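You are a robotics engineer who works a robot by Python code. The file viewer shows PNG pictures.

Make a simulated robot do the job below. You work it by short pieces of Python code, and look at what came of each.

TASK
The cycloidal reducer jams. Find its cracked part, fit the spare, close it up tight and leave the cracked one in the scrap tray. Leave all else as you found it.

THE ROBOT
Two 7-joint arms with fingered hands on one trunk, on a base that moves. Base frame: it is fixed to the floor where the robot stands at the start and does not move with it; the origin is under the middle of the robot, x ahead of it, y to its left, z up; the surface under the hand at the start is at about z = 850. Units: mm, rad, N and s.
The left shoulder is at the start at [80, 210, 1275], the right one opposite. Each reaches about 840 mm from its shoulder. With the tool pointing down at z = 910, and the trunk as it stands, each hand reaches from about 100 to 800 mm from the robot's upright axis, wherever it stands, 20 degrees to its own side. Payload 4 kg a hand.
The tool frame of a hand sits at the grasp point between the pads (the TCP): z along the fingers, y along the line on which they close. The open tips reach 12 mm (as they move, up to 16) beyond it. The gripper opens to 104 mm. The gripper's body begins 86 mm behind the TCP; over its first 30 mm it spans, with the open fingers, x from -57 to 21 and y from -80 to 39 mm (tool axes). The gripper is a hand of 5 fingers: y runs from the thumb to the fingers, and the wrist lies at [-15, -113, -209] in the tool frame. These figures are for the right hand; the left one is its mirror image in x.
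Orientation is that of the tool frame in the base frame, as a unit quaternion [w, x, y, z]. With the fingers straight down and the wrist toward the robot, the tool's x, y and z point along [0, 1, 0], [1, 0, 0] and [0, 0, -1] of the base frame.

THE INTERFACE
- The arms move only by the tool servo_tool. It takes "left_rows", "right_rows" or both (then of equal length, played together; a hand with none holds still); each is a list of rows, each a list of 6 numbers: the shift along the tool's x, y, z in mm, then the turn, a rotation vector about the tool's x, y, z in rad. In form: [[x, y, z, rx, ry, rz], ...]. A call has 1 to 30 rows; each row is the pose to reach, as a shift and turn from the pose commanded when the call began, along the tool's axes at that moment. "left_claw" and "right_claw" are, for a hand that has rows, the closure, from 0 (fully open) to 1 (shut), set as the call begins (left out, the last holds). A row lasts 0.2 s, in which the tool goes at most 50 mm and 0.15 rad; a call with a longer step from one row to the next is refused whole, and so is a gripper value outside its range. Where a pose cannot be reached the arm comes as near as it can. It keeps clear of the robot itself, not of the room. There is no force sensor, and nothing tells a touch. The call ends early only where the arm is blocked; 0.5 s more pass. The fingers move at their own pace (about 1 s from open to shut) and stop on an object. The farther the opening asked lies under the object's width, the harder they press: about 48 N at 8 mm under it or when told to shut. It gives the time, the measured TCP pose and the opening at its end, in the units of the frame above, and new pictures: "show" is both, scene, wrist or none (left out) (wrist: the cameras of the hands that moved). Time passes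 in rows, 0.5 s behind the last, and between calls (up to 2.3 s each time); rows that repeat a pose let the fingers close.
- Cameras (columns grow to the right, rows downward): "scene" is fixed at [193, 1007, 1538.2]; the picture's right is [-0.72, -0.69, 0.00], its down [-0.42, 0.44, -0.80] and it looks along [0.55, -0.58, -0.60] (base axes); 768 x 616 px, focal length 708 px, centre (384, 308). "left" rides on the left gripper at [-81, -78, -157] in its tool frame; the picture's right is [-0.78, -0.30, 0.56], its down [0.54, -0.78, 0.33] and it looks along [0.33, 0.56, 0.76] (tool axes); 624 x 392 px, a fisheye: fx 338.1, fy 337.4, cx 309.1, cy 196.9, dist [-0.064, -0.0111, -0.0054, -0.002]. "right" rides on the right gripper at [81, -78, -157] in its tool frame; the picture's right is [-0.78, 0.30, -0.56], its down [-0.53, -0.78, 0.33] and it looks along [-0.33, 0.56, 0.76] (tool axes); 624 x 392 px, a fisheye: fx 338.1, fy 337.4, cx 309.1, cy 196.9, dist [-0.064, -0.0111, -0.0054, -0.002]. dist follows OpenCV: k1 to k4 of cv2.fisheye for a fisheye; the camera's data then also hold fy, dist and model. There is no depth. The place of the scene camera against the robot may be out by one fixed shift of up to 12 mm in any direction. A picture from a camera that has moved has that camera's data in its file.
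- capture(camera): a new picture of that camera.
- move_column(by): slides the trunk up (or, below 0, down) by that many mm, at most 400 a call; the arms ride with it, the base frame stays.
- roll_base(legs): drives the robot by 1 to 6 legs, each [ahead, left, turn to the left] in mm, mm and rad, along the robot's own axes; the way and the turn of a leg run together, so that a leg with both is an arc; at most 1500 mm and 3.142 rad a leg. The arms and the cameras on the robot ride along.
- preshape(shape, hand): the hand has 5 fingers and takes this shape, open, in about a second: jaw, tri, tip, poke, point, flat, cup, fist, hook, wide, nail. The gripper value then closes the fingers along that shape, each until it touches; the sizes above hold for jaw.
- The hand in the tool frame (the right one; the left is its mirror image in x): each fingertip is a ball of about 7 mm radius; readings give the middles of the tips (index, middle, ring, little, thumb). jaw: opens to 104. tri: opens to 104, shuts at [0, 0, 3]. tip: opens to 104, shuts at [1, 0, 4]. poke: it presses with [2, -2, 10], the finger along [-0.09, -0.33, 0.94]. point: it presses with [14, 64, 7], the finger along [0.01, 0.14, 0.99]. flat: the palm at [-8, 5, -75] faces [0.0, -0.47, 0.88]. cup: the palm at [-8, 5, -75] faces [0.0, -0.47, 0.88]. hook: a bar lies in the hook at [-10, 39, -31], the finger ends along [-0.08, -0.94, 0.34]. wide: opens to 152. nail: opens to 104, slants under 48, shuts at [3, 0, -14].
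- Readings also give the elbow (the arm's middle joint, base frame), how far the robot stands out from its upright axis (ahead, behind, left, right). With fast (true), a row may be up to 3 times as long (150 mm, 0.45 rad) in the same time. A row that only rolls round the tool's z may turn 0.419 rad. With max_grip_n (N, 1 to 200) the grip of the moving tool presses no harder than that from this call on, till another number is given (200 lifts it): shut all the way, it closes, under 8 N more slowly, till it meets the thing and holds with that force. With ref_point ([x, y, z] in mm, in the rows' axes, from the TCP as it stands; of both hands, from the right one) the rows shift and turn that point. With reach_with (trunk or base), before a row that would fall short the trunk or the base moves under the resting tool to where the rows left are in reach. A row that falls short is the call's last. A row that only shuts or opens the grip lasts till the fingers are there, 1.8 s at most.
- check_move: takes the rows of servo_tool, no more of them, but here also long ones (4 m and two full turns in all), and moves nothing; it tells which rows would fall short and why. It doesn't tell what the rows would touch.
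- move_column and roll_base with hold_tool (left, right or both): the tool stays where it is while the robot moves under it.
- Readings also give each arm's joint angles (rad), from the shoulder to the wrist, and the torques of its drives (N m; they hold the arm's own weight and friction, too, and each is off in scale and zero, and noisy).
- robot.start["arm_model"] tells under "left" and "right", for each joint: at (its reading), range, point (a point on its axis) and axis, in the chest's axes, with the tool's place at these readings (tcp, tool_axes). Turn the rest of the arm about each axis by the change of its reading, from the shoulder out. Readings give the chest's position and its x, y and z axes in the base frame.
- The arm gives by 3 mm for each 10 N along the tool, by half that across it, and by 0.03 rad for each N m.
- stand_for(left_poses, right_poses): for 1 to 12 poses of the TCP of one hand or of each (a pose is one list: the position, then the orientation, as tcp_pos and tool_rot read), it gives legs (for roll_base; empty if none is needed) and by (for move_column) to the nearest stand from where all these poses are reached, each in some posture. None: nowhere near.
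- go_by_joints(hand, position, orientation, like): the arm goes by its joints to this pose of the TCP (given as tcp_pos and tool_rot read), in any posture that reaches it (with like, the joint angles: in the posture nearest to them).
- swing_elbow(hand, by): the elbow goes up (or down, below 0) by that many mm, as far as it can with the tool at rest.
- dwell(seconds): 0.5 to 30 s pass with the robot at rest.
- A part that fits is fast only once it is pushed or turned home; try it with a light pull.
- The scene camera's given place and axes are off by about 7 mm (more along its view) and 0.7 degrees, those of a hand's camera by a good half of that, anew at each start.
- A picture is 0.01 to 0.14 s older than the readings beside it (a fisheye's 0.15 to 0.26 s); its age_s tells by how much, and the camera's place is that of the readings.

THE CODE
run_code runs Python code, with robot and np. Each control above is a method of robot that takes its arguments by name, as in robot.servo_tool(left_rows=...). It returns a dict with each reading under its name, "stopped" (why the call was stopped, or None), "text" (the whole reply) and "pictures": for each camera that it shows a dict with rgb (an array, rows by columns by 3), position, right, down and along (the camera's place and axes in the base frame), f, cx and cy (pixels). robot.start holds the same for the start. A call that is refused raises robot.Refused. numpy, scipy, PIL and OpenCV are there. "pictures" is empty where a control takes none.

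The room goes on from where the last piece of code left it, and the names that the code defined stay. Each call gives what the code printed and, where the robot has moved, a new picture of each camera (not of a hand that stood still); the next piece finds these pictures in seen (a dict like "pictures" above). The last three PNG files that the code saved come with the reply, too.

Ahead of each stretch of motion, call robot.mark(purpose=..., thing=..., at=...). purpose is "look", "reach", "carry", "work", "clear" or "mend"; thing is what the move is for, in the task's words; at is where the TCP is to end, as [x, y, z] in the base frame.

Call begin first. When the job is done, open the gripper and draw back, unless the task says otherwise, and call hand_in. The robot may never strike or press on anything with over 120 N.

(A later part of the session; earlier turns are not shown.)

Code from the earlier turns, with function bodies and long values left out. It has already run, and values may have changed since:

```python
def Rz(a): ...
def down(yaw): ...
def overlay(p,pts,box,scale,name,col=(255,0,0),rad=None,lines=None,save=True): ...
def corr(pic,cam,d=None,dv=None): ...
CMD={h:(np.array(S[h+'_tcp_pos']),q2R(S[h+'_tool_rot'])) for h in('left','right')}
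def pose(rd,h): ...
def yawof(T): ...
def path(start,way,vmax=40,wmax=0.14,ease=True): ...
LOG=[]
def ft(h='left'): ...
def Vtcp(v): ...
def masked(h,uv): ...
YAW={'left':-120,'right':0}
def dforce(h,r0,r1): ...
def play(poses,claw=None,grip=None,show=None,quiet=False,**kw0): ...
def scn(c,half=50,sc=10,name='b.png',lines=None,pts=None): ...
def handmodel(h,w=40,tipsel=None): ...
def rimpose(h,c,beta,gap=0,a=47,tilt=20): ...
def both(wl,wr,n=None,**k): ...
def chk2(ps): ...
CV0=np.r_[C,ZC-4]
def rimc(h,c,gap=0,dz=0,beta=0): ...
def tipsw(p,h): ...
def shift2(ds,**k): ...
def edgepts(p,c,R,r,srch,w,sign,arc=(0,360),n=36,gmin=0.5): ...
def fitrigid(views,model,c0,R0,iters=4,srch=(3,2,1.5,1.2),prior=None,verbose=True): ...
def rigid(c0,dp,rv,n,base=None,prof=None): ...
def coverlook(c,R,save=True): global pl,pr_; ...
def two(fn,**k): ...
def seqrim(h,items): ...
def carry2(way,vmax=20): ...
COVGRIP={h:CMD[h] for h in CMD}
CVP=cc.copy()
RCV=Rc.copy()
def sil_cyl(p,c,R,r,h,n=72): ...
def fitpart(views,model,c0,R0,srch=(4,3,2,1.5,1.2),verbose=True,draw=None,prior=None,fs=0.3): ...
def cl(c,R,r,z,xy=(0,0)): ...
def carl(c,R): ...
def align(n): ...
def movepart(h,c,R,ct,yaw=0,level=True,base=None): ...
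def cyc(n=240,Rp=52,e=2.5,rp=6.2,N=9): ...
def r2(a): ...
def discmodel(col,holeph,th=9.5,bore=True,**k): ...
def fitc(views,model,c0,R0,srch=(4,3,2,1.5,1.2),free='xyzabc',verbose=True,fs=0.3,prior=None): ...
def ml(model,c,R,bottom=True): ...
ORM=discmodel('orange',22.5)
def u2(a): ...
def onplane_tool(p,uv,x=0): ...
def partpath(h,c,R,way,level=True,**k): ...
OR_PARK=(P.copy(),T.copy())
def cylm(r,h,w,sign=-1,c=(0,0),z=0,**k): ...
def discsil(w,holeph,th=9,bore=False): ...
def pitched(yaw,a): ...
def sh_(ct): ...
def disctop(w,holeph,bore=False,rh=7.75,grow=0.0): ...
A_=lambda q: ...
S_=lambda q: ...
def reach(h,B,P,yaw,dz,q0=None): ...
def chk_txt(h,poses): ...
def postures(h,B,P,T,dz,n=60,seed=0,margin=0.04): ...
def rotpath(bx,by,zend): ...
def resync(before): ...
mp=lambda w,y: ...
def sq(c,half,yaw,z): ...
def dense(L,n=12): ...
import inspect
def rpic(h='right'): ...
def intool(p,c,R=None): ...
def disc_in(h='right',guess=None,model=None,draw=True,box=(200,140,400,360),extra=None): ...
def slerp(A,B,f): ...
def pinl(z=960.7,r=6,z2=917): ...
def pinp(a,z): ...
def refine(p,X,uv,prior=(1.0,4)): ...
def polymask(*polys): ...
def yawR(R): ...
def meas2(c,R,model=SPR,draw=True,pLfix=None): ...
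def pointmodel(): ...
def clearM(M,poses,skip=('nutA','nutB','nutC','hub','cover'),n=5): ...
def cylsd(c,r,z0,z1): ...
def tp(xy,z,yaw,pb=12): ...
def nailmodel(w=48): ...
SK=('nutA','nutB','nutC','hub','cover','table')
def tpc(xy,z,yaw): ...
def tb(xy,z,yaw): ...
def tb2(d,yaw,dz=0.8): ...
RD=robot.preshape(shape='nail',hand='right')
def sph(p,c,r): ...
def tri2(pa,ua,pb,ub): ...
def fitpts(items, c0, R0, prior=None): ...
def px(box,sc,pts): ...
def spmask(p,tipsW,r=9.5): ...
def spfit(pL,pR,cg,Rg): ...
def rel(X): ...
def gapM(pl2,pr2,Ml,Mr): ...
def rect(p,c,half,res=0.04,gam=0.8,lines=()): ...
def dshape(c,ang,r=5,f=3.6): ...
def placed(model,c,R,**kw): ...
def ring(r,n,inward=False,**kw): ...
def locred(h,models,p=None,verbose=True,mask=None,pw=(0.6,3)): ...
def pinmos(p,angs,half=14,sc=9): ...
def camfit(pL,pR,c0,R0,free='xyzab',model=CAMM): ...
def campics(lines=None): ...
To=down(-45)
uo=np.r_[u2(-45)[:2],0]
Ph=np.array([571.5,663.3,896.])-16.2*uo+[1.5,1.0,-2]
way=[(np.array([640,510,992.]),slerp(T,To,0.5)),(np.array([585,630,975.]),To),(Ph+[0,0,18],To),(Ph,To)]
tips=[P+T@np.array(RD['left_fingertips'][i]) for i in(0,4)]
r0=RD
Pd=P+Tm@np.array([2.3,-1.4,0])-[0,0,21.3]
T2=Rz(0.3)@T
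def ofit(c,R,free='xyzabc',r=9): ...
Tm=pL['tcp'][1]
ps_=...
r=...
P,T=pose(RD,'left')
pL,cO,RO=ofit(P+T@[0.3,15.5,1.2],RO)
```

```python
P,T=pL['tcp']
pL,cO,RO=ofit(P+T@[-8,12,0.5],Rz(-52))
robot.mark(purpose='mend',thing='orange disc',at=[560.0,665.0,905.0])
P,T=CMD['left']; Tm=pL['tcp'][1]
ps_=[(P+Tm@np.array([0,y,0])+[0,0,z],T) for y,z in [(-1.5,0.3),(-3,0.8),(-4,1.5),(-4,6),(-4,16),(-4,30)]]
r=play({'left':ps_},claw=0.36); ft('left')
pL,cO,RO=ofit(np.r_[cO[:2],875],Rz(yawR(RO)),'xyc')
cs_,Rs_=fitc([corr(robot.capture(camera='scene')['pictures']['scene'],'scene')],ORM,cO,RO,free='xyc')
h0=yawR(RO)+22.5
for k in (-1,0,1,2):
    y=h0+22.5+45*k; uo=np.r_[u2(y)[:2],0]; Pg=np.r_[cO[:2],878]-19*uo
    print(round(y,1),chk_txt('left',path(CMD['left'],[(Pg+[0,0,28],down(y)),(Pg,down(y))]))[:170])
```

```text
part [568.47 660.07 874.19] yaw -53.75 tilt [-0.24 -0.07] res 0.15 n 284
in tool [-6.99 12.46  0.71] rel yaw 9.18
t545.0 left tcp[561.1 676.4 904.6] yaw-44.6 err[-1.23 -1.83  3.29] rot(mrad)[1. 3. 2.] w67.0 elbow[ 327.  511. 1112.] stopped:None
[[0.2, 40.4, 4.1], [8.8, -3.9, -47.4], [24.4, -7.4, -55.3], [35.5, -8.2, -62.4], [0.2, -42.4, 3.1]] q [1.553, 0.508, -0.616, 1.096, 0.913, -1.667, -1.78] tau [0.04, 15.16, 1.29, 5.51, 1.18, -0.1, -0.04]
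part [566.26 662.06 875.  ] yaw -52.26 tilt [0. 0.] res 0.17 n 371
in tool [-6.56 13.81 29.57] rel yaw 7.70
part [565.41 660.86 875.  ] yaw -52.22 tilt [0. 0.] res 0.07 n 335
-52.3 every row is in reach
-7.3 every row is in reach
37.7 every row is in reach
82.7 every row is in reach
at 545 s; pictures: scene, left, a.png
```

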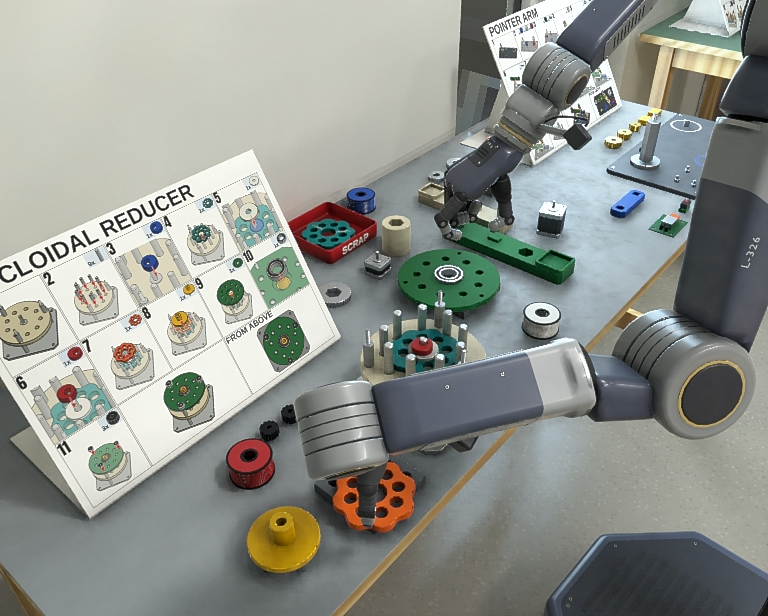

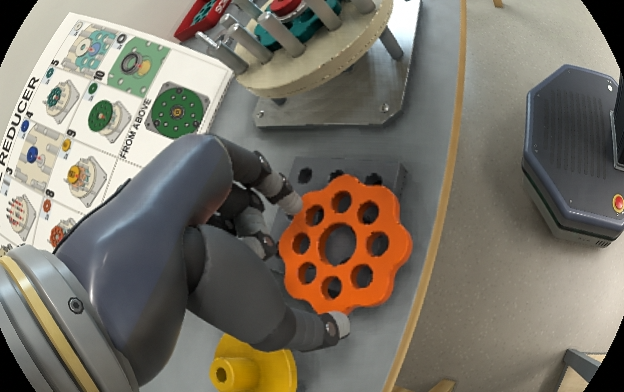

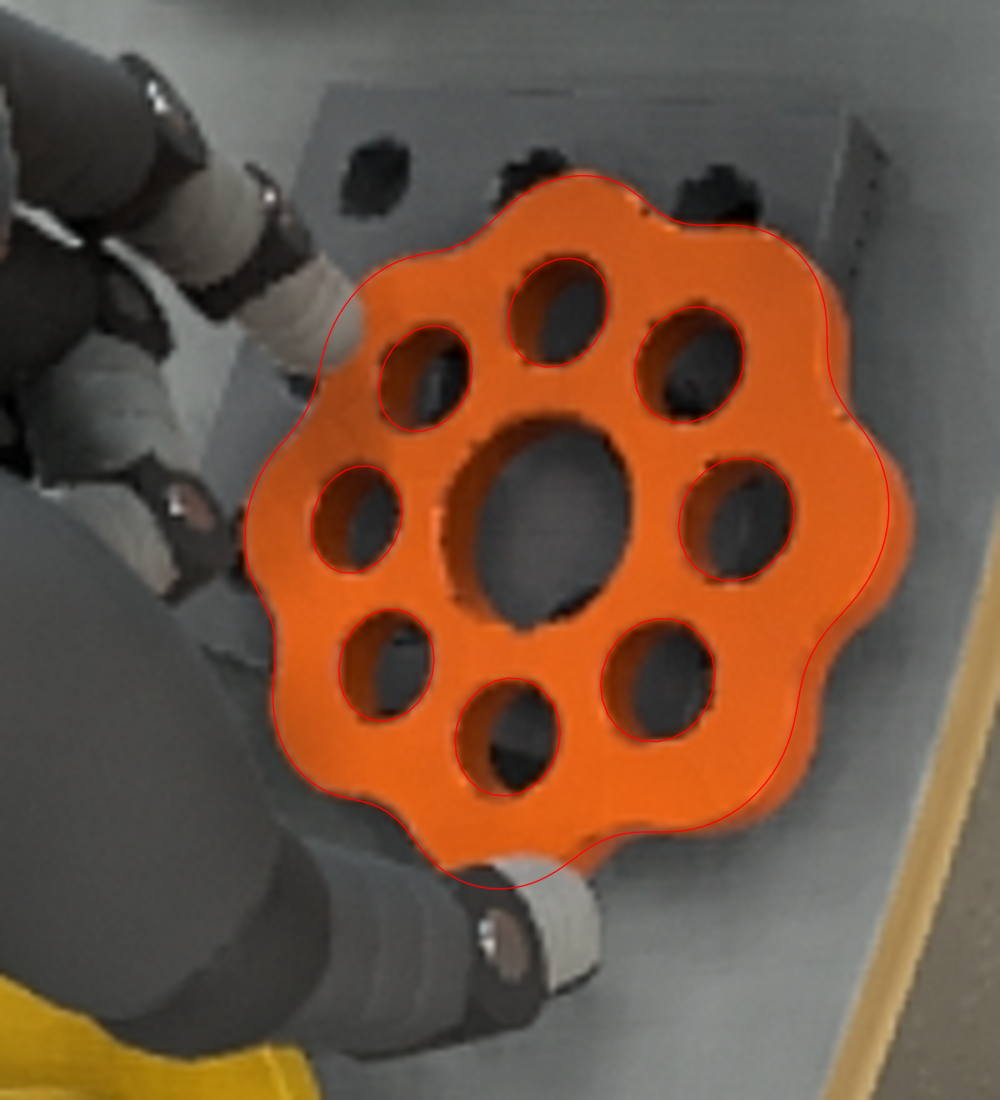

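```python
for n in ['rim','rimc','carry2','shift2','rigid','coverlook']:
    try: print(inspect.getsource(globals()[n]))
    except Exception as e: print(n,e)
print(CV0,CVP,RCV)
print({h:(v[0].round(1),round(yawof(v[1]),1),v[1][:,2].round(2)) for h,v in COVGRIP.items()} if isinstance(COVGRIP,dict) else COVGRIP)
for i,(h,(P,T),r) in enumerate(LOG[:128]):
    if i>=84 or (r[h+'_shape']=='tip'):
        Pm,Tm=pose(r,h); print(i,h[0],'t',r['t'],r[h+'_shape'],'w',r[h+'_width'],'cmd',P.round(1),'y%.0f'%yawof(T),T[:,2].round(2),'meas',Pm.round(1),np.array(r[h+'_fingertips'])[[0,4],1].tolist())
```

```text
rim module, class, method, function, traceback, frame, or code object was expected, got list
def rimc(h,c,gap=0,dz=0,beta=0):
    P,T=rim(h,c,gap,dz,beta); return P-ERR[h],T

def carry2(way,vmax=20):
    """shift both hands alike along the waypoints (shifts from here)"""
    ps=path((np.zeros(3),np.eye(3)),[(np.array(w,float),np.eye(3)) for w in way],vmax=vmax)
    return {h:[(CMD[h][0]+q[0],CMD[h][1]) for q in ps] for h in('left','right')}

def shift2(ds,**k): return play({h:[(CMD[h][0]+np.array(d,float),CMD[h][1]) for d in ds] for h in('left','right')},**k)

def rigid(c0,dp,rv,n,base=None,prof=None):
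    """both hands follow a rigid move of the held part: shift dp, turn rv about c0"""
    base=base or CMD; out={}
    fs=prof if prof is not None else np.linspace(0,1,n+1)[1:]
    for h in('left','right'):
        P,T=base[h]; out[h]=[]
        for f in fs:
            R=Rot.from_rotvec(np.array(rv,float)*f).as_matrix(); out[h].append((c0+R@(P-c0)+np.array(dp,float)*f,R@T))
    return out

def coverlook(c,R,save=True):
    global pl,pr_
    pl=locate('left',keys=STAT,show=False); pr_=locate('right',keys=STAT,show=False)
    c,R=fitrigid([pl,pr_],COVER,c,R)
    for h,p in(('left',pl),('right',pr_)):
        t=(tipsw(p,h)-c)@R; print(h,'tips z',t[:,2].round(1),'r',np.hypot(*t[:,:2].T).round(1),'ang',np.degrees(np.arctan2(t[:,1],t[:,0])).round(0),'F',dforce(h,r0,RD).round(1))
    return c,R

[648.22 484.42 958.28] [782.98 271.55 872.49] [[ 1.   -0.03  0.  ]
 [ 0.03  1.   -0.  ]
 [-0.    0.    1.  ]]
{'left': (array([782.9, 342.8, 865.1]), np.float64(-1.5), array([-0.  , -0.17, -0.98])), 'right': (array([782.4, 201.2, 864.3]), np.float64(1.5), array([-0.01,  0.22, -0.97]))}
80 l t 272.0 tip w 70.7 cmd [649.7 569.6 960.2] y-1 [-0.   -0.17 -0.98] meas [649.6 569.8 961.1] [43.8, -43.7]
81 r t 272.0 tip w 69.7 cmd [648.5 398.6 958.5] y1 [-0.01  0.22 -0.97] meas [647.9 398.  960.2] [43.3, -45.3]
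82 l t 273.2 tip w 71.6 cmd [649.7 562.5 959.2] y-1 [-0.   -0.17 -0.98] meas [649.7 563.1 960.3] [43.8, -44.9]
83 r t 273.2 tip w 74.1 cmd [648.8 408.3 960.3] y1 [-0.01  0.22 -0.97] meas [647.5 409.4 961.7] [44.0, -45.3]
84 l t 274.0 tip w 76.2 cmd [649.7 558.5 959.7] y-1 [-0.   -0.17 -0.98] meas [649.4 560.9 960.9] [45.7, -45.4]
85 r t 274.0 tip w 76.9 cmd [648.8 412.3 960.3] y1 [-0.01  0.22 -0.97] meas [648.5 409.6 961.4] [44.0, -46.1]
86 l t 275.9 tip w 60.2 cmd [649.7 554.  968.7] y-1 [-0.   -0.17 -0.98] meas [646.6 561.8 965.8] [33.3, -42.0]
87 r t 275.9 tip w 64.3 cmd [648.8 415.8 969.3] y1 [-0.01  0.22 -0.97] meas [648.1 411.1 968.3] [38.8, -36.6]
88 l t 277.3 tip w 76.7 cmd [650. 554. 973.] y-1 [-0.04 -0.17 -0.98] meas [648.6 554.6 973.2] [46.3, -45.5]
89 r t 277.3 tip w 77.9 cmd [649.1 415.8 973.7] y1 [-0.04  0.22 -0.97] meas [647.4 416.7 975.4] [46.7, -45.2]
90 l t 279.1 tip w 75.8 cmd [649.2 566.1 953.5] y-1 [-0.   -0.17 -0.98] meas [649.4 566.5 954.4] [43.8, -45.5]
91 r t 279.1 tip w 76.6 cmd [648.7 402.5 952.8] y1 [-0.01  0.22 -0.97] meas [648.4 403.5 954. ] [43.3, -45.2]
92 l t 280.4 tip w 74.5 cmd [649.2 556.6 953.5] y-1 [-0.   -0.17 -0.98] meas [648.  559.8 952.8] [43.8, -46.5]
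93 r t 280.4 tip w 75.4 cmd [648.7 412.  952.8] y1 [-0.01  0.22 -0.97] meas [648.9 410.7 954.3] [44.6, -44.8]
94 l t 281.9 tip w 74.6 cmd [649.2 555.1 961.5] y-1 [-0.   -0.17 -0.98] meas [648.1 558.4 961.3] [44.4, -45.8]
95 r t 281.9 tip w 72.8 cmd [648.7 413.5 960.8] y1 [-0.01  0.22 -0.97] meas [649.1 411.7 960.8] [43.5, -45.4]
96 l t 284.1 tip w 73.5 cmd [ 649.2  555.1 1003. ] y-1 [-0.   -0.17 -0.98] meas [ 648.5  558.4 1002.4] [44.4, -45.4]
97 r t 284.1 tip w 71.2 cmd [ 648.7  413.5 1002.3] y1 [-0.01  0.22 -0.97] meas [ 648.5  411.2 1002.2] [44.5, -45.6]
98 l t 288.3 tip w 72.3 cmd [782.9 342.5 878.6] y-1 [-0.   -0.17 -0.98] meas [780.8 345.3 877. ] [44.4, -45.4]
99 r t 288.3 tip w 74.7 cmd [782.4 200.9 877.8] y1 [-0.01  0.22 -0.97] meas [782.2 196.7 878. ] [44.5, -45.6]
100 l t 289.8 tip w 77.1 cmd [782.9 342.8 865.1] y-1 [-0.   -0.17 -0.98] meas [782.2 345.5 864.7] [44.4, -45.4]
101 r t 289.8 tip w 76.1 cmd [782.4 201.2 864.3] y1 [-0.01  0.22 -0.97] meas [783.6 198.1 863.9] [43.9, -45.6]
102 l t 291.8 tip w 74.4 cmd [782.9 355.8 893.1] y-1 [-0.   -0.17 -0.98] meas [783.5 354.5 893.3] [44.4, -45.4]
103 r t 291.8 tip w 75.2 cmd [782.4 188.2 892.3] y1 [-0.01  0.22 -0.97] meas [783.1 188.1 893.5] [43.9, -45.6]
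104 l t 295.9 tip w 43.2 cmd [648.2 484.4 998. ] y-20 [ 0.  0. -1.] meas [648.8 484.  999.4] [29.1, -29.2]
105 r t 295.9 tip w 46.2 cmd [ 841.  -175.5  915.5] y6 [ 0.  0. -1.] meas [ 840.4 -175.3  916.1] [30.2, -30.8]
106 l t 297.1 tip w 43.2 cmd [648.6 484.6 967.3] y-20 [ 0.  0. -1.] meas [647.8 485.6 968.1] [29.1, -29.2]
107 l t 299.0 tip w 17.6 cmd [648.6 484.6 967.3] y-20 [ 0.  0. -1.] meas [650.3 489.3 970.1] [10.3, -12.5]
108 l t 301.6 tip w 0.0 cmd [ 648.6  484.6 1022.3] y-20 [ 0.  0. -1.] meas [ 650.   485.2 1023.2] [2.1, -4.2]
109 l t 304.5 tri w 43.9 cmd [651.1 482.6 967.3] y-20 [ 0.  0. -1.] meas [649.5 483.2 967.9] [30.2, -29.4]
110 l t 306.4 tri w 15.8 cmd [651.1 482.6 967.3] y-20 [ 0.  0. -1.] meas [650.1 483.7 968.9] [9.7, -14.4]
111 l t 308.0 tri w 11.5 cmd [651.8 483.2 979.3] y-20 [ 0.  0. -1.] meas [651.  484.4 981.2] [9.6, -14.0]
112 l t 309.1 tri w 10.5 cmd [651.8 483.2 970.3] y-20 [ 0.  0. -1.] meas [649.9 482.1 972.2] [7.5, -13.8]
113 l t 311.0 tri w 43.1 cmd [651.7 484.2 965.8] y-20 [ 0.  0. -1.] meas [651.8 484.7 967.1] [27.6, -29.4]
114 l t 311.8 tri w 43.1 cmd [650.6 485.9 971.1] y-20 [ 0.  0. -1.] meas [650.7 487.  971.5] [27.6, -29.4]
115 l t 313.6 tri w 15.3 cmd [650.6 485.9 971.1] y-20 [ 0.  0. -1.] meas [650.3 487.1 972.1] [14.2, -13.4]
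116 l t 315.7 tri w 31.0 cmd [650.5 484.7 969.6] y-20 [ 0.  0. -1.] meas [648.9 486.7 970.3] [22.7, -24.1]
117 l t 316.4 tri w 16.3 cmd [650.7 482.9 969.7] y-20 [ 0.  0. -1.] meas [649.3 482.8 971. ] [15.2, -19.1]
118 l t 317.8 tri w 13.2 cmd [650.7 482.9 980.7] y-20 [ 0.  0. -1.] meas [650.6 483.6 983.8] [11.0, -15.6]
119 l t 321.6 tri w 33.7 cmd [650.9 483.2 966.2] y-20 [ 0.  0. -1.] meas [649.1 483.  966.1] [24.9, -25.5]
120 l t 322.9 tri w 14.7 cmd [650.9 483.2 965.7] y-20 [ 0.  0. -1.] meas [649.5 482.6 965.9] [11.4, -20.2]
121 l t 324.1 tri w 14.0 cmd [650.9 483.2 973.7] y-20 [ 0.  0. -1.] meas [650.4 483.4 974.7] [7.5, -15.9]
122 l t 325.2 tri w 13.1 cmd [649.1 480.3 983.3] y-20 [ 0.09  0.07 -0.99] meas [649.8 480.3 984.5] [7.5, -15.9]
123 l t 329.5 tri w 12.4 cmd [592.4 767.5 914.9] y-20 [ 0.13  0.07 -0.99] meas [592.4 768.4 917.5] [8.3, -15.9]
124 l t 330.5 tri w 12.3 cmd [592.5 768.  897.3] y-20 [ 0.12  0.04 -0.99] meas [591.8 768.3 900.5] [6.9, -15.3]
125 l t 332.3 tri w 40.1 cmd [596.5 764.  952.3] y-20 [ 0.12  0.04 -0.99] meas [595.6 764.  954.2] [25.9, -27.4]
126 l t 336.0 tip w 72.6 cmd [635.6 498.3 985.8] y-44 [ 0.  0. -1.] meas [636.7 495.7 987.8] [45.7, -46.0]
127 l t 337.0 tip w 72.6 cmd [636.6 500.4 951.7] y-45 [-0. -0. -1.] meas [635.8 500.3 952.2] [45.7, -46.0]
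at 545 s; pictures: none, as the robot has not moved
```

```python
cO=np.array([565.9,661.6,875.]); RO=Rz(-52.25); yO=37.75; uo=np.r_[u2(yO)[:2],0]
Pg=np.r_[cO[:2],878.5]-16.0*uo
RW=(np.array([765,185,995.]),down(58))
print(gapM([(np.array([643,470,944.]),down(73)),(np.array([620,540,1000.]),down(60))],[RW]*2,handmodel('left',70),nailmodel(44)))
robot.mark(purpose='reach',thing='orange disc',at=[float(v) for v in Pg])
RD=robot.preshape(shape='tri',hand='left')
el=np.array([-1.2,-1.5,2.5])
pp=both([(Pg+[3,8,28]-el,down(10)),(Pg+[0,0,17]-el,down(yO))],[RW],vmax=30,wmax=0.135)
print(len(pp['left']),clearM(handmodel('left',100),[(P+el,T) for P,T in pp['left']],SK))
pp={h:v+[v[-1]] for h,v in pp.items()}
r=play(pp,claw={'left':0.35}); YAW['left']=yO; ft('left')
def ofit(c,R,free='xyzabc',r=9,model=ORM):
    p=rpic('left'); P,T=p['tcp']; tips=[P+T@np.array(RD['left_fingertips'][i]) for i in(0,1,4)]
    p['mask']=lambda u,m=spmask(p,tips,r): m(u) or masked('left',u)
    c,R=fitc([p],model,c,R,free=free,srch=(3,2,1.5,1.2)); print('in tool',intool(p,c).round(2),'rel yaw %.2f'%(yawof(T)-yawR(R)))
    overlay(p,None,(230,140,430,360),5,'a.png',lines=ml(model,c,R,bottom=False)); return p,c,R
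pL,cO,RO=ofit(cO,RO,'xyzc')
```

```text
[138, 222]
12 [('block', (19.0, [-1.0, 57.0, 4.0])), ('cream', (52.3, [-4.0, 79.0, -42.0])), ('pins', (73.3, [-4.0, 79.0, -42.0])), ('rspool', (73.6, [-1.0, 69.0, -16.0])), ('plate', (75.0, [0.0, -58.0, 3.0]))]
t549.0 left tcp[553.3 650.3 896.3] yaw37.8 err[-1.15 -3.    3.3 ] rot(mrad)[3. 1. 1.] w68.2 elbow[ 326.  317. 1090.] stopped:None
t549.0 right tcp[768.8 187.3 997. ] yaw57.8 err[3.8 2.3 2. ] rot(mrad)[ 4.  5. -3.] w42.0 elbow[ 621. -146. 1379.] stopped:None
[[-8.7, 40.8, 4.7], [9.2, 40.9, 4.1], [24.4, -7.4, -55.3], [35.5, -8.2, -62.4], [0.4, -40.6, 3.1]] q [1.536, -0.141, -0.41, 1.698, 0.274, -1.0, -0.572] tau [-0.03, 5.57, -0.22, 6.94, 0.64, 0.61, -0.03]
part [566.01 663.58 873.69] yaw -52.41 tilt [0. 0.] res 0.20 n 293
in tool [ 2.64 18.16 22.64] rel yaw 90.21
at 549 s; pictures: scene, right, left, a.png
```

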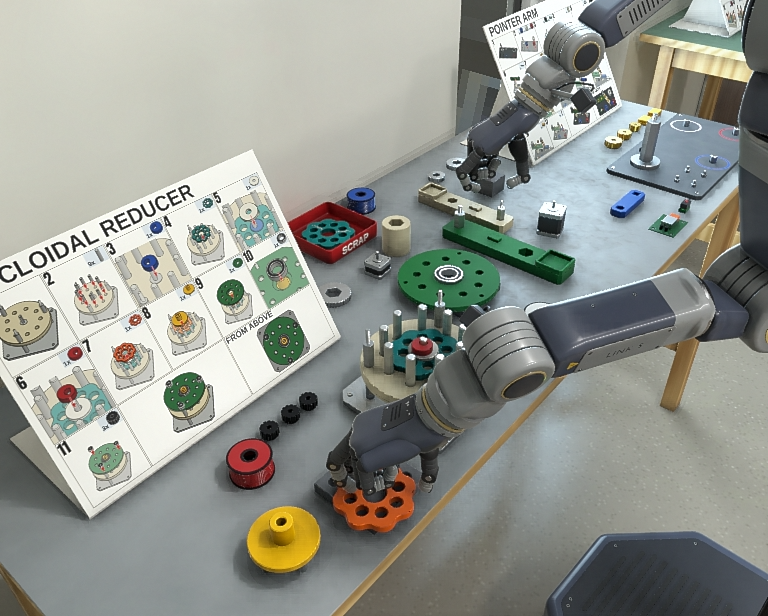

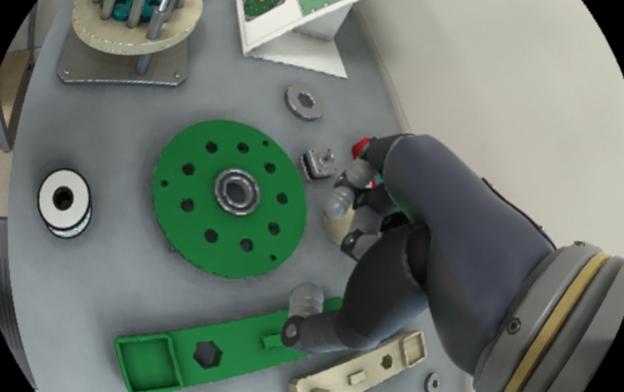

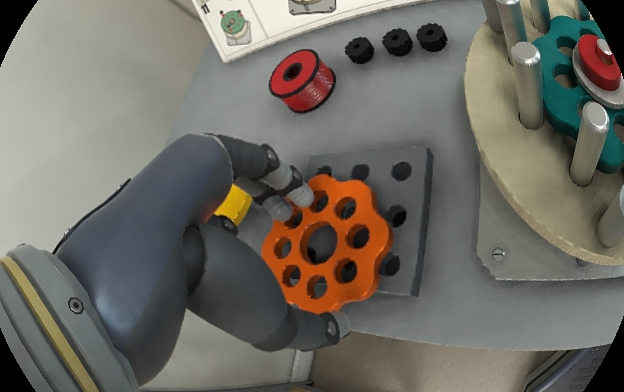

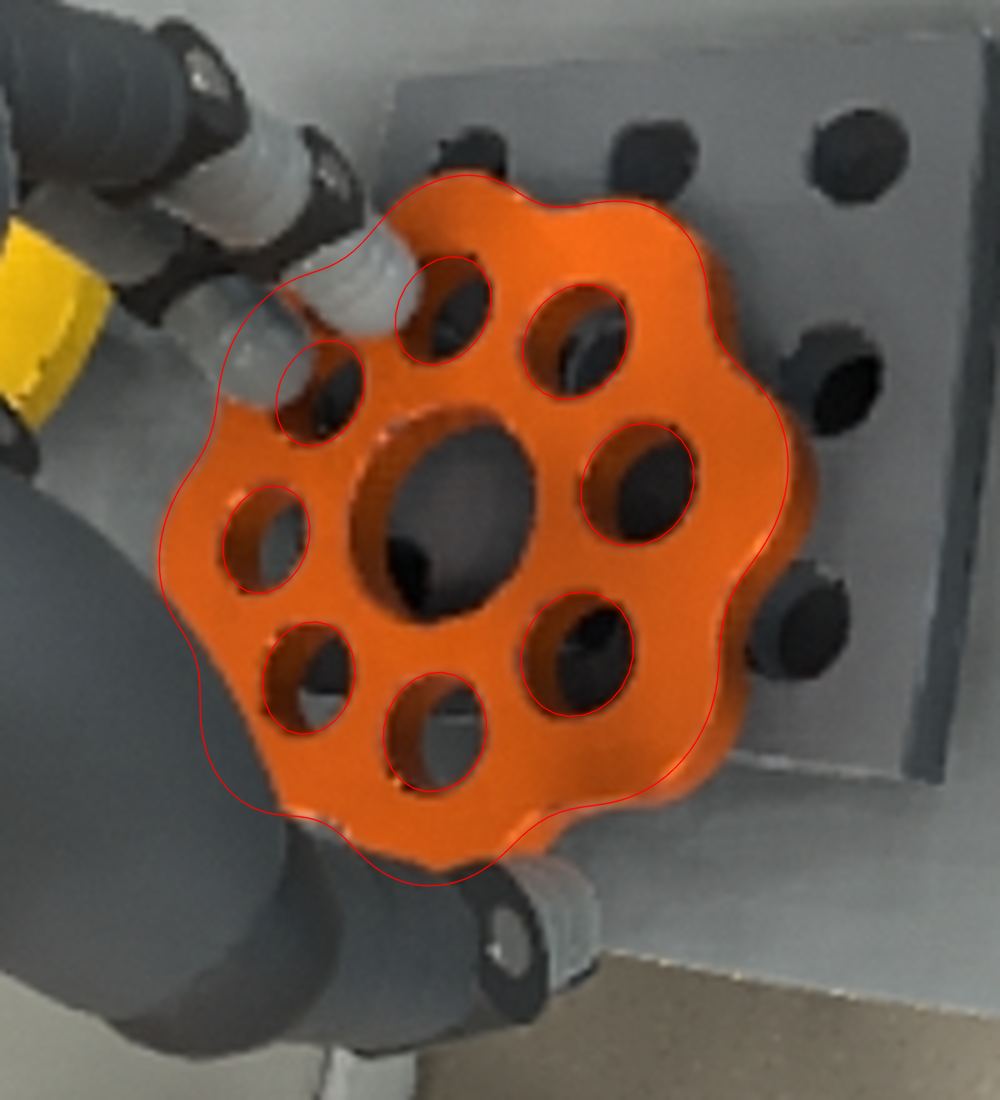

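```python
P,T=CMD['left']; Tm=pL['tcp'][1]; r0=RD
Pd=P+Tm@np.array([2.1,1.8,0])-[0,0,20.0]
r=play({'left':[(Pd+[0,0,z],T) for z in(13,7,2.5,0,0)]})
ft('left'); print(dforce('left',r0,r))
pL,cO,RO=ofit(cO,RO,'xyzc')
```

```text
t550.5 left tcp[553.6 653.8 885. ] yaw37.8 err[-0.98 -2.27 11.99] rot(mrad)[ 22. -20.   1.] w66.1 elbow[ 327.  323. 1086.] stopped:None
[[-7.9, 38.4, 2.7], [9.2, 40.9, 4.1], [24.4, -7.4, -55.3], [35.5, -8.2, -62.4], [0.4, -40.6, 3.1]] q [1.532, -0.14, -0.4, 1.642, 0.309, -0.929, -0.611] tau [-0.33, -0.87, 0.01, 0.67, -0.64, -0.43, -0.19]
[  1.21   1.62 -17.95]
part [564.26 662.23 874.09] yaw -52.31 tilt [0. 0.] res 0.16 n 264
in tool [ 0.07 13.27 11.29] rel yaw 90.10
at 550 s; pictures: scene, left, a.png
```

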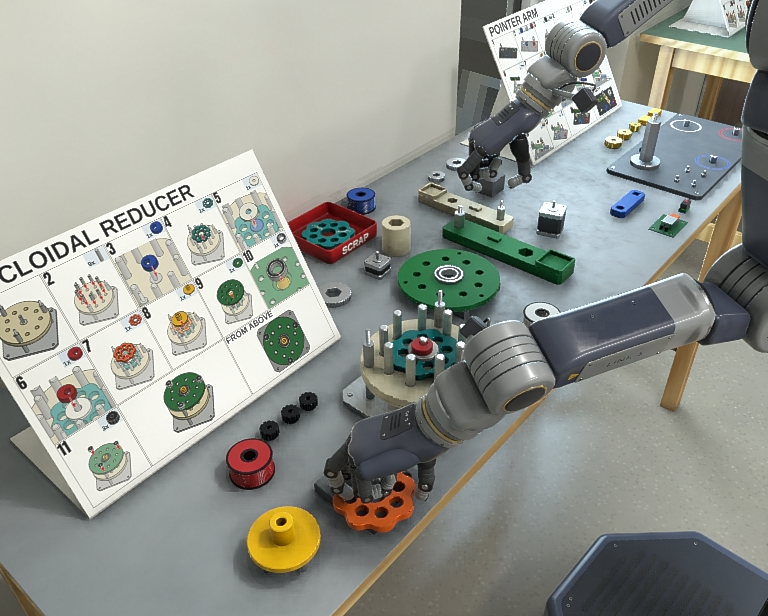

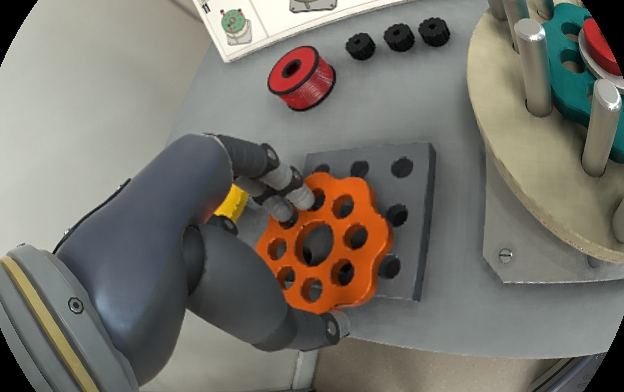

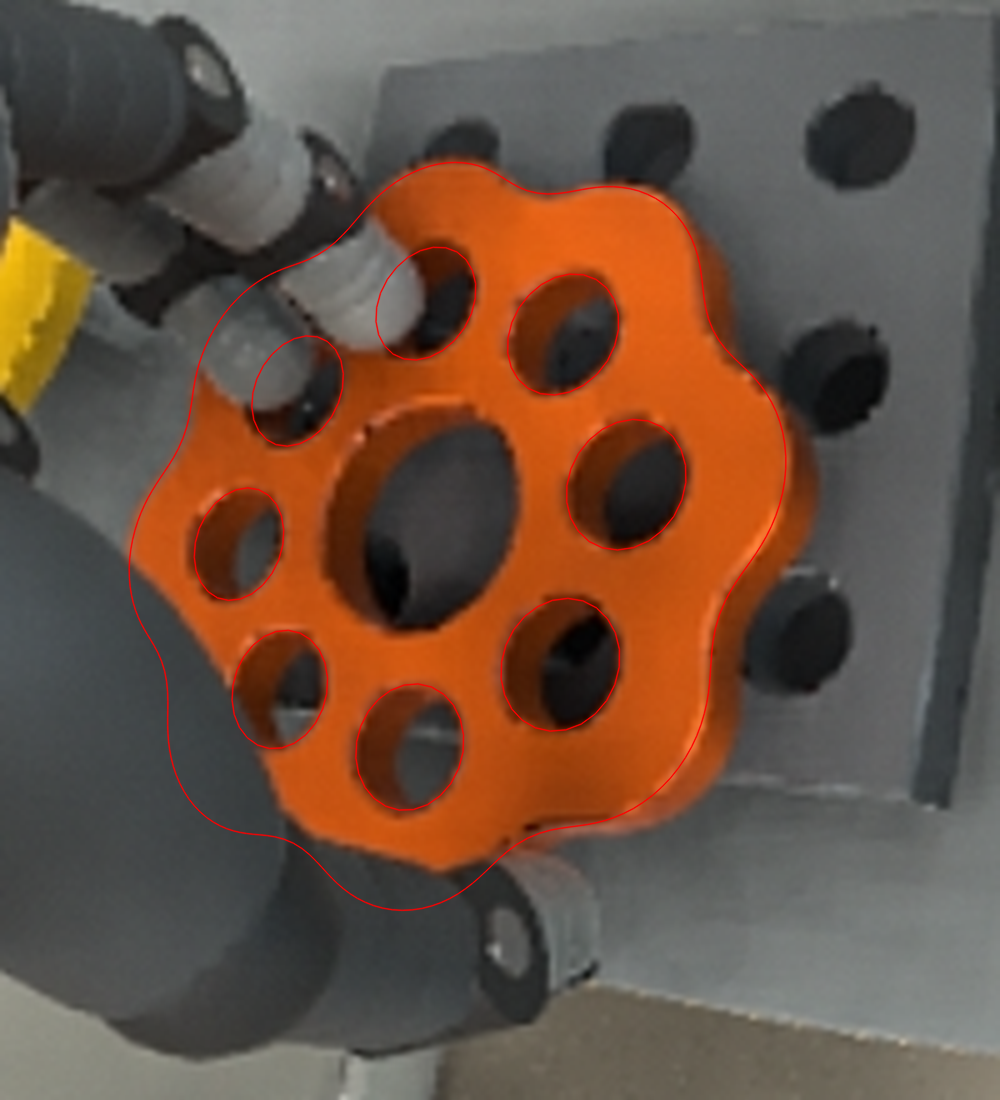

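```python
P,T=CMD['left']
Pd=P-3.0*uo
r=play({'left':[(P+[0,0,6],T),(P+[0,0,10.5],T),(Pd+[0,0,10.5],T),(Pd+[0,0,7],T),(Pd+[0,0,4],T),(Pd+[0,0,4],T)]})
ft('left'); print(dforce('left',r0,r))
pL,cO,RO=ofit(cO,RO,'xyzc')
```

```text
t552.0 left tcp[550.1 652.5 882. ] yaw37.9 err[-2.11 -1.73  4.99] rot(mrad)[4. 0. 3.] w68.4 elbow[ 326.  318. 1085.] stopped:None
[[-8.5, 41.9, 3.8], [9.1, 41.9, 3.4], [24.4, -7.4, -55.3], [35.5, -8.2, -62.4], [0.4, -40.6, 3.1]] q [1.529, -0.143, -0.389, 1.646, 0.298, -0.953, -0.609] tau [-0.31, 3.96, -0.13, 5.1, -0.03, 0.15, -0.03]
[-0.94  0.02 -5.02]
part [566.52 664.87 873.83] yaw -51.07 tilt [0. 0.] res 0.18 n 267
in tool [-0.35 20.53  8.23] rel yaw 88.96
at 552 s; pictures: scene, left, a.png
```

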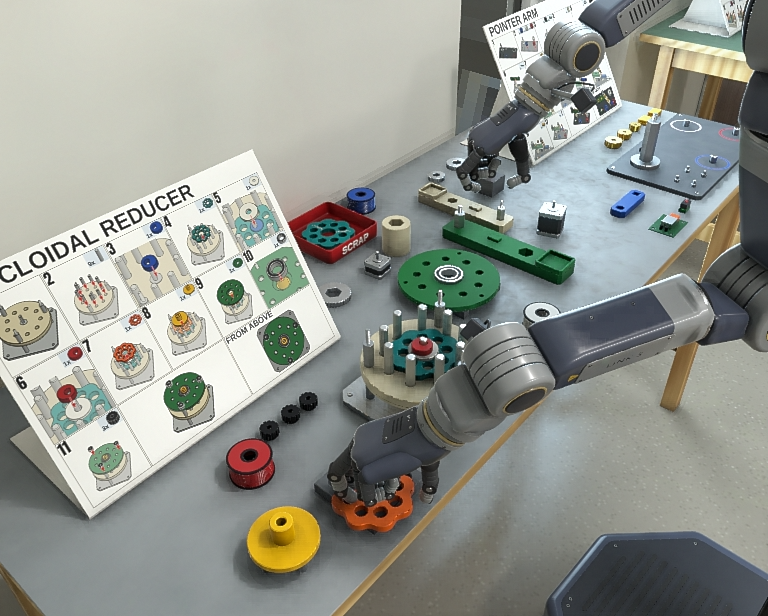

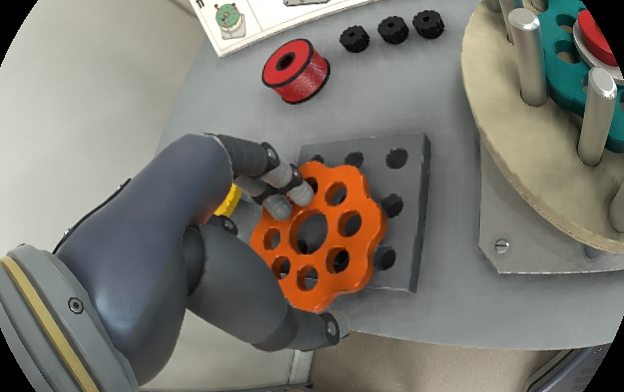

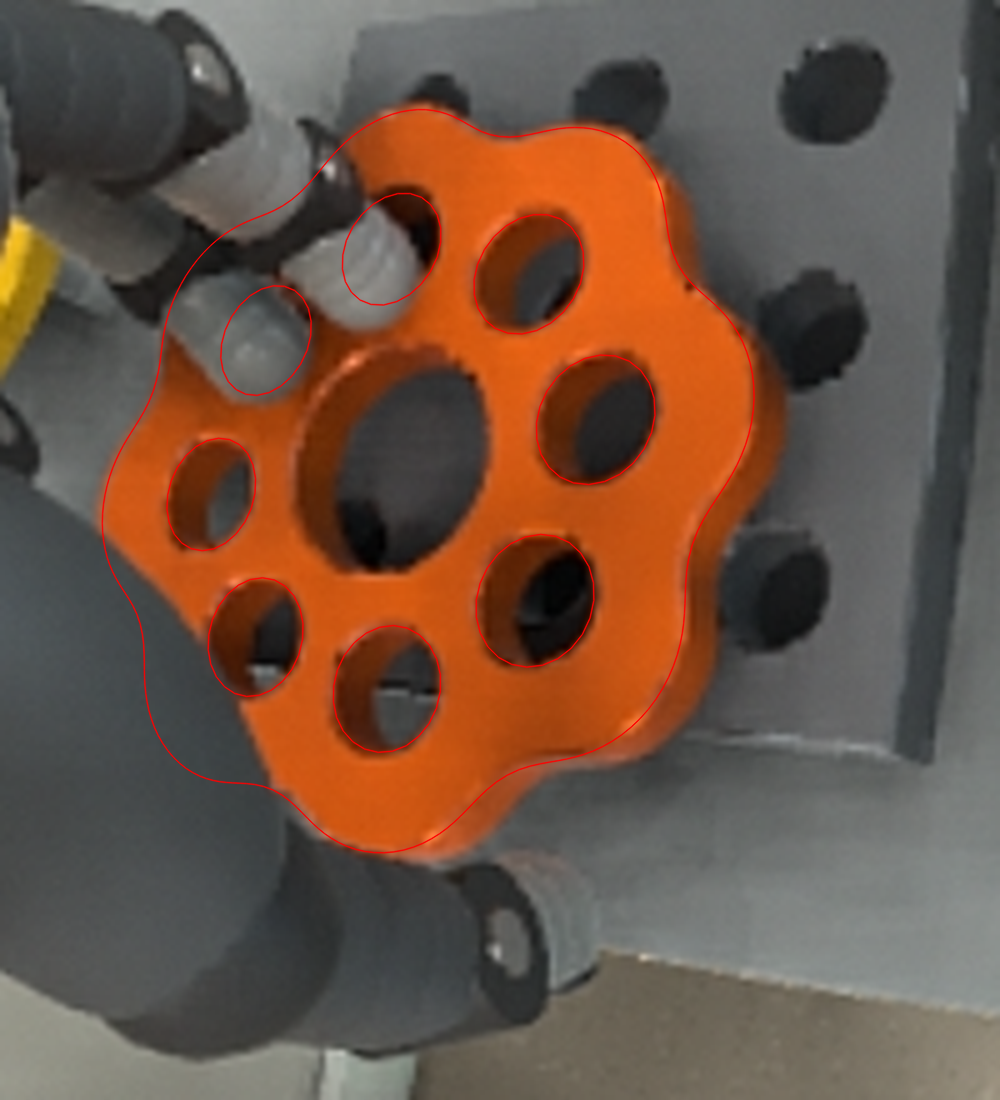

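```python
P,T=CMD['left']
r=play({'left':[(P+1.5*uo-[0,0,0.5],T),(P+2.3*uo-[0,0,2.5],T),(P+2.3*uo-[0,0,4.5],T),(P+2.3*uo-[0,0,4.5],T)]})
ft('left'); print(dforce('left',r0,r))
pL,cO,RO=ofit(cO,RO,'xyzc')
```

```text
t553.2 left tcp[553.  653.7 878.7] yaw37.9 err[-1.03 -1.94  6.19] rot(mrad)[ 6. -1.  3.] w68.0 elbow[ 324.  319. 1088.] stopped:None
[[-9.5, 41.1, 3.9], [9.6, 41.2, 4.6], [24.4, -7.4, -55.3], [35.5, -8.2, -62.4], [0.4, -40.6, 3.1]] q [1.524, -0.136, -0.391, 1.628, 0.3, -0.935, -0.607] tau [-0.24, 3.62, -0.09, 5.52, 0.39, 0.45, 0.02]
[ 0.64  0.48 -4.38]
part [567.81 664.57 875.27] yaw -50.28 tilt [0. 0.] res 0.18 n 252
in tool [-0.53 18.35  3.51] rel yaw 88.17
at 553 s; pictures: scene, left, a.png
```

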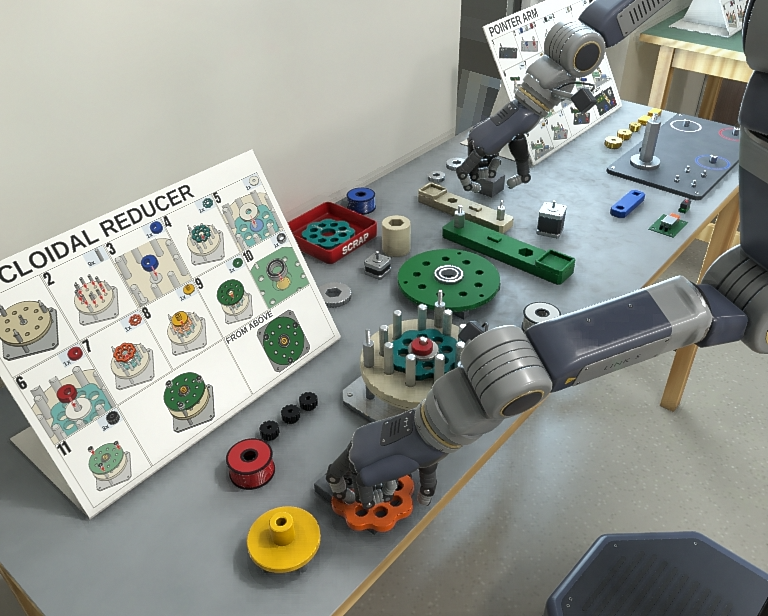

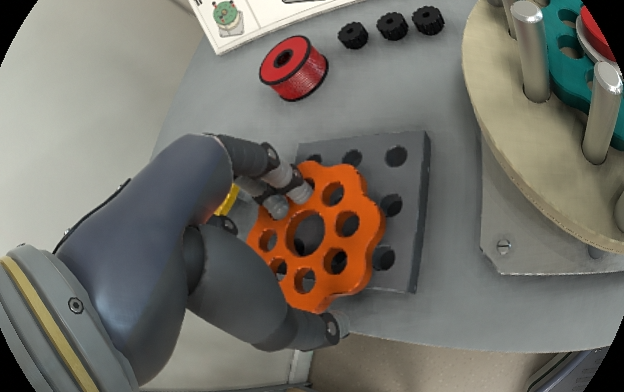

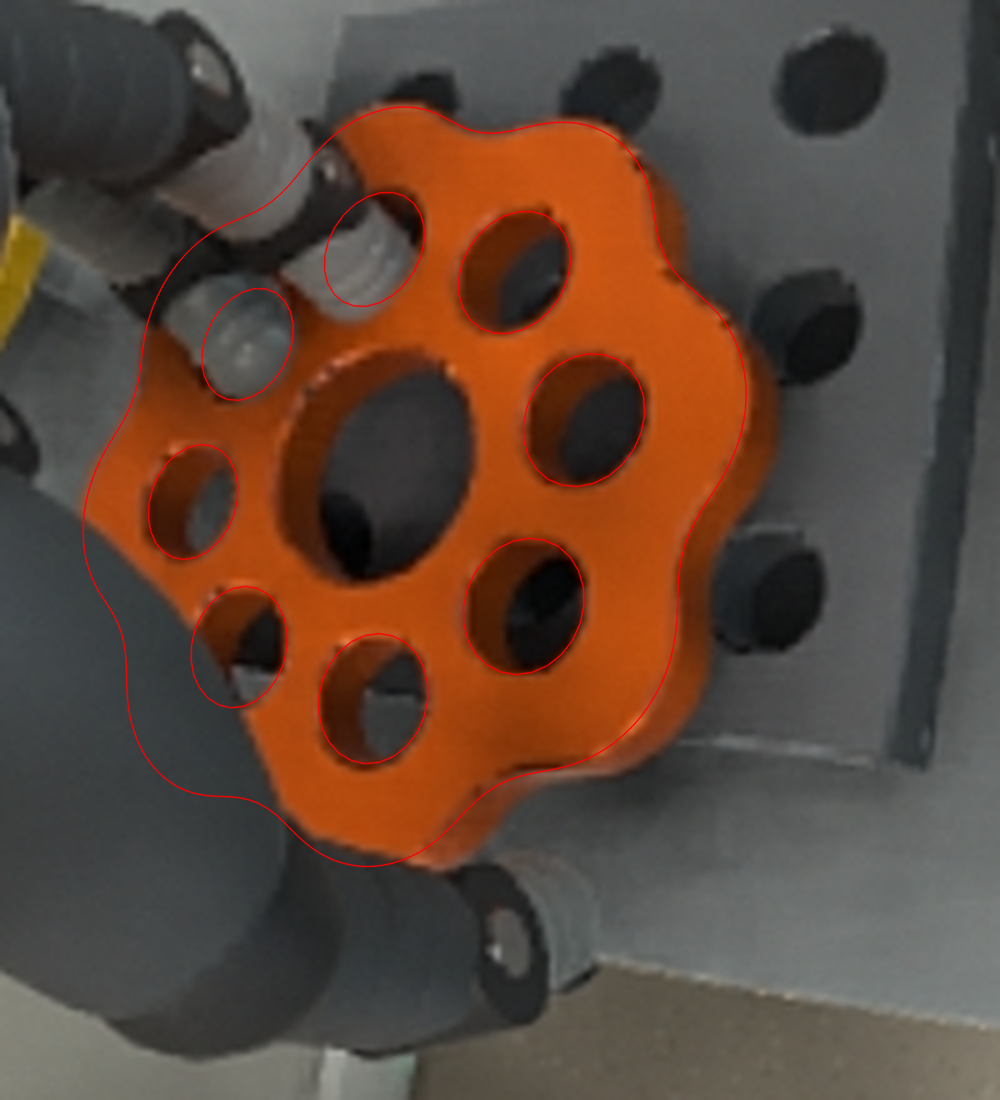

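```python
P,T=CMD['left']
ps_=[(P+y*uo+[0,0,z],T) for y,z in [(0.3,-0.3),(1.3,-0.3),(2.5,-0.3),(3.5,-0.3),(4,-0.3),(4,-0.3),(4,-0.3),(4,-0.3)]]
r=play({'left':ps_},claw=1,grip=7); ft('left')
if 54<RD['left_width']<68:
    robot.mark(purpose='carry',thing='orange disc',at=[643.0,471.0,944.0])
    P,T=CMD['left']
    r=play({'left':[(P+[0,0,z],T) for z in(3,8,15,24,30)]}); ft('left')
P,T=pose(RD,'left')
pL,cO,RO=ofit(P+T@[-0.3,14.5,3.8],RO)
```

```text
t555.6 left tcp[554.6 656.3 877.8] yaw37.8 err[-2.59 -1.79  5.59] rot(mrad)[ 4. -6.  1.] w50.3 elbow[ 324.  324. 1086.] stopped:None
[[-8.1, 31.6, 4.2], [9.2, 31.9, 3.6], [24.9, -4.7, -65.2], [35.0, -5.7, -69.4], [-0.5, -35.0, 3.1]] q [1.518, -0.122, -0.398, 1.616, 0.3, -0.932, -0.592] tau [-0.2, 3.09, -0.09, 4.89, 0.15, 0.35, -0.07]
part [563.32 664.03 874.46] yaw -53.00 tilt [-0.61 -0.38] res 0.21 n 224
in tool [ 0.76 11.6   3.42] rel yaw 90.79
at 556 s; pictures: scene, left, a.png
```

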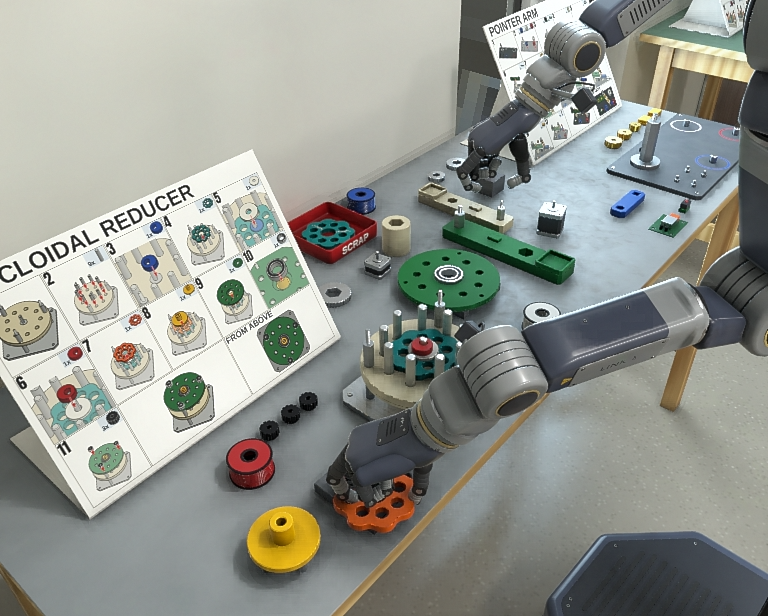

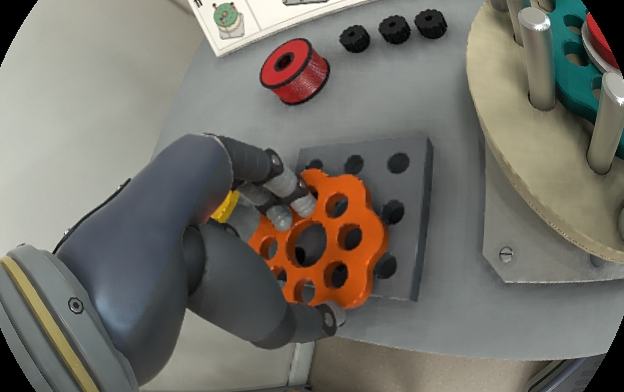

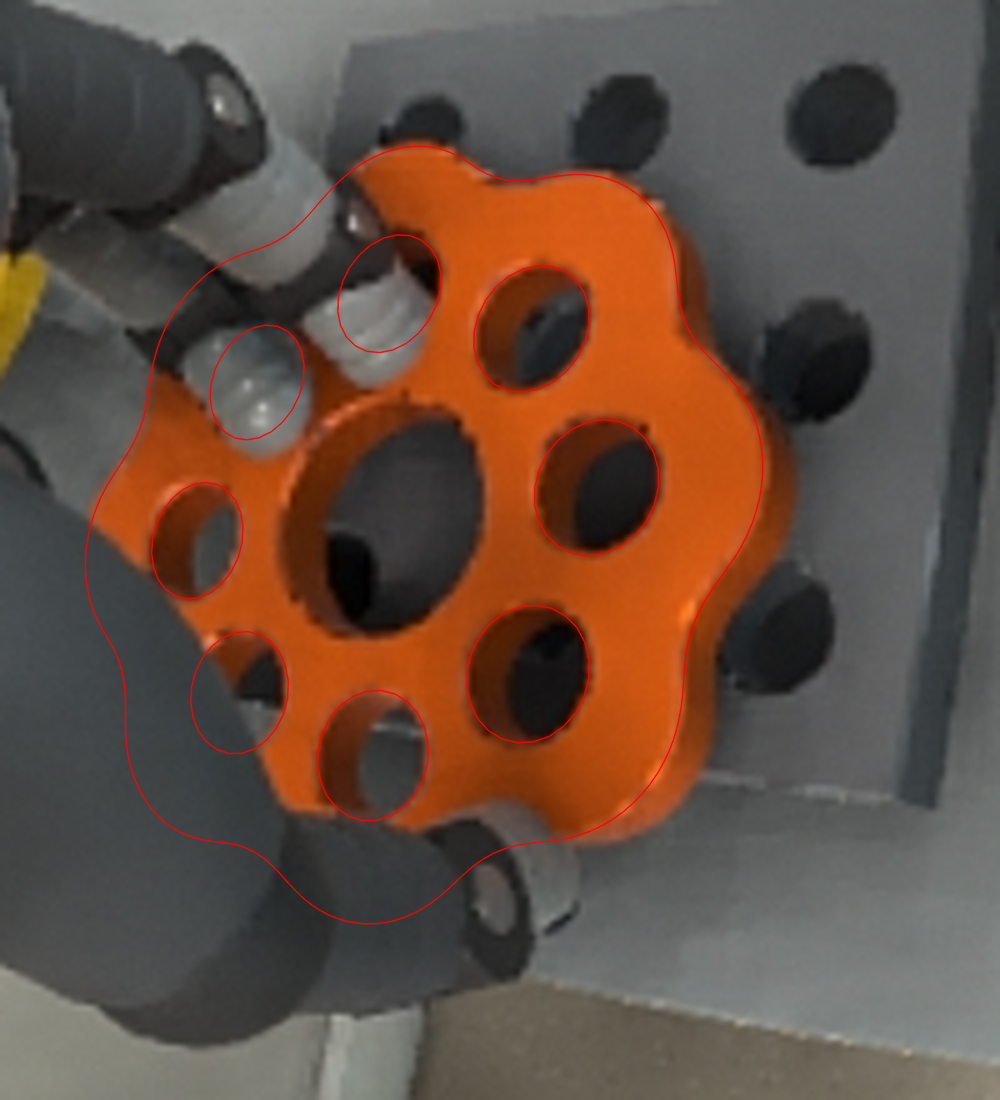

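```python
robot.mark(purpose='carry',thing='orange disc',at=[644.0,475.0,944.0])
P,T=CMD['left']
r=play({'left':[(P+[0,0,z],T) for z in(3,8,15,23,28,28)]}); ft('left')
P,T=pose(RD,'left')
pL,cO,RO=ofit(P+T@[0.7,11.6,3.6],RO)
scn(cO,half=50,sc=10,name='b.png',lines=ml(ORM,cO,RO,bottom=False))
```

```text
t557.7 left tcp[556.6 657.3 903.9] yaw37.6 err[-0.59 -0.79  3.69] rot(mrad)[ 4.  3. -2.] w50.3 elbow[ 323.  331. 1085.] stopped:None
[[-9.1, 32.4, 3.8], [9.2, 31.9, 3.6], [24.9, -4.7, -65.2], [37.3, -4.9, -69.7], [-0.1, -34.4, 3.5]] q [1.506, -0.112, -0.396, 1.696, 0.274, -1.021, -0.546] tau [-0.21, 6.21, -0.18, 7.0, 0.67, 0.78, 0.08]
part [565.63 665.01 900.37] yaw -53.24 tilt [ 0.1 -0.4] res 0.18 n 223
in tool [ 0.58 11.86  3.53] rel yaw 90.88
at 558 s; pictures: scene, left, a.png, b.png
```

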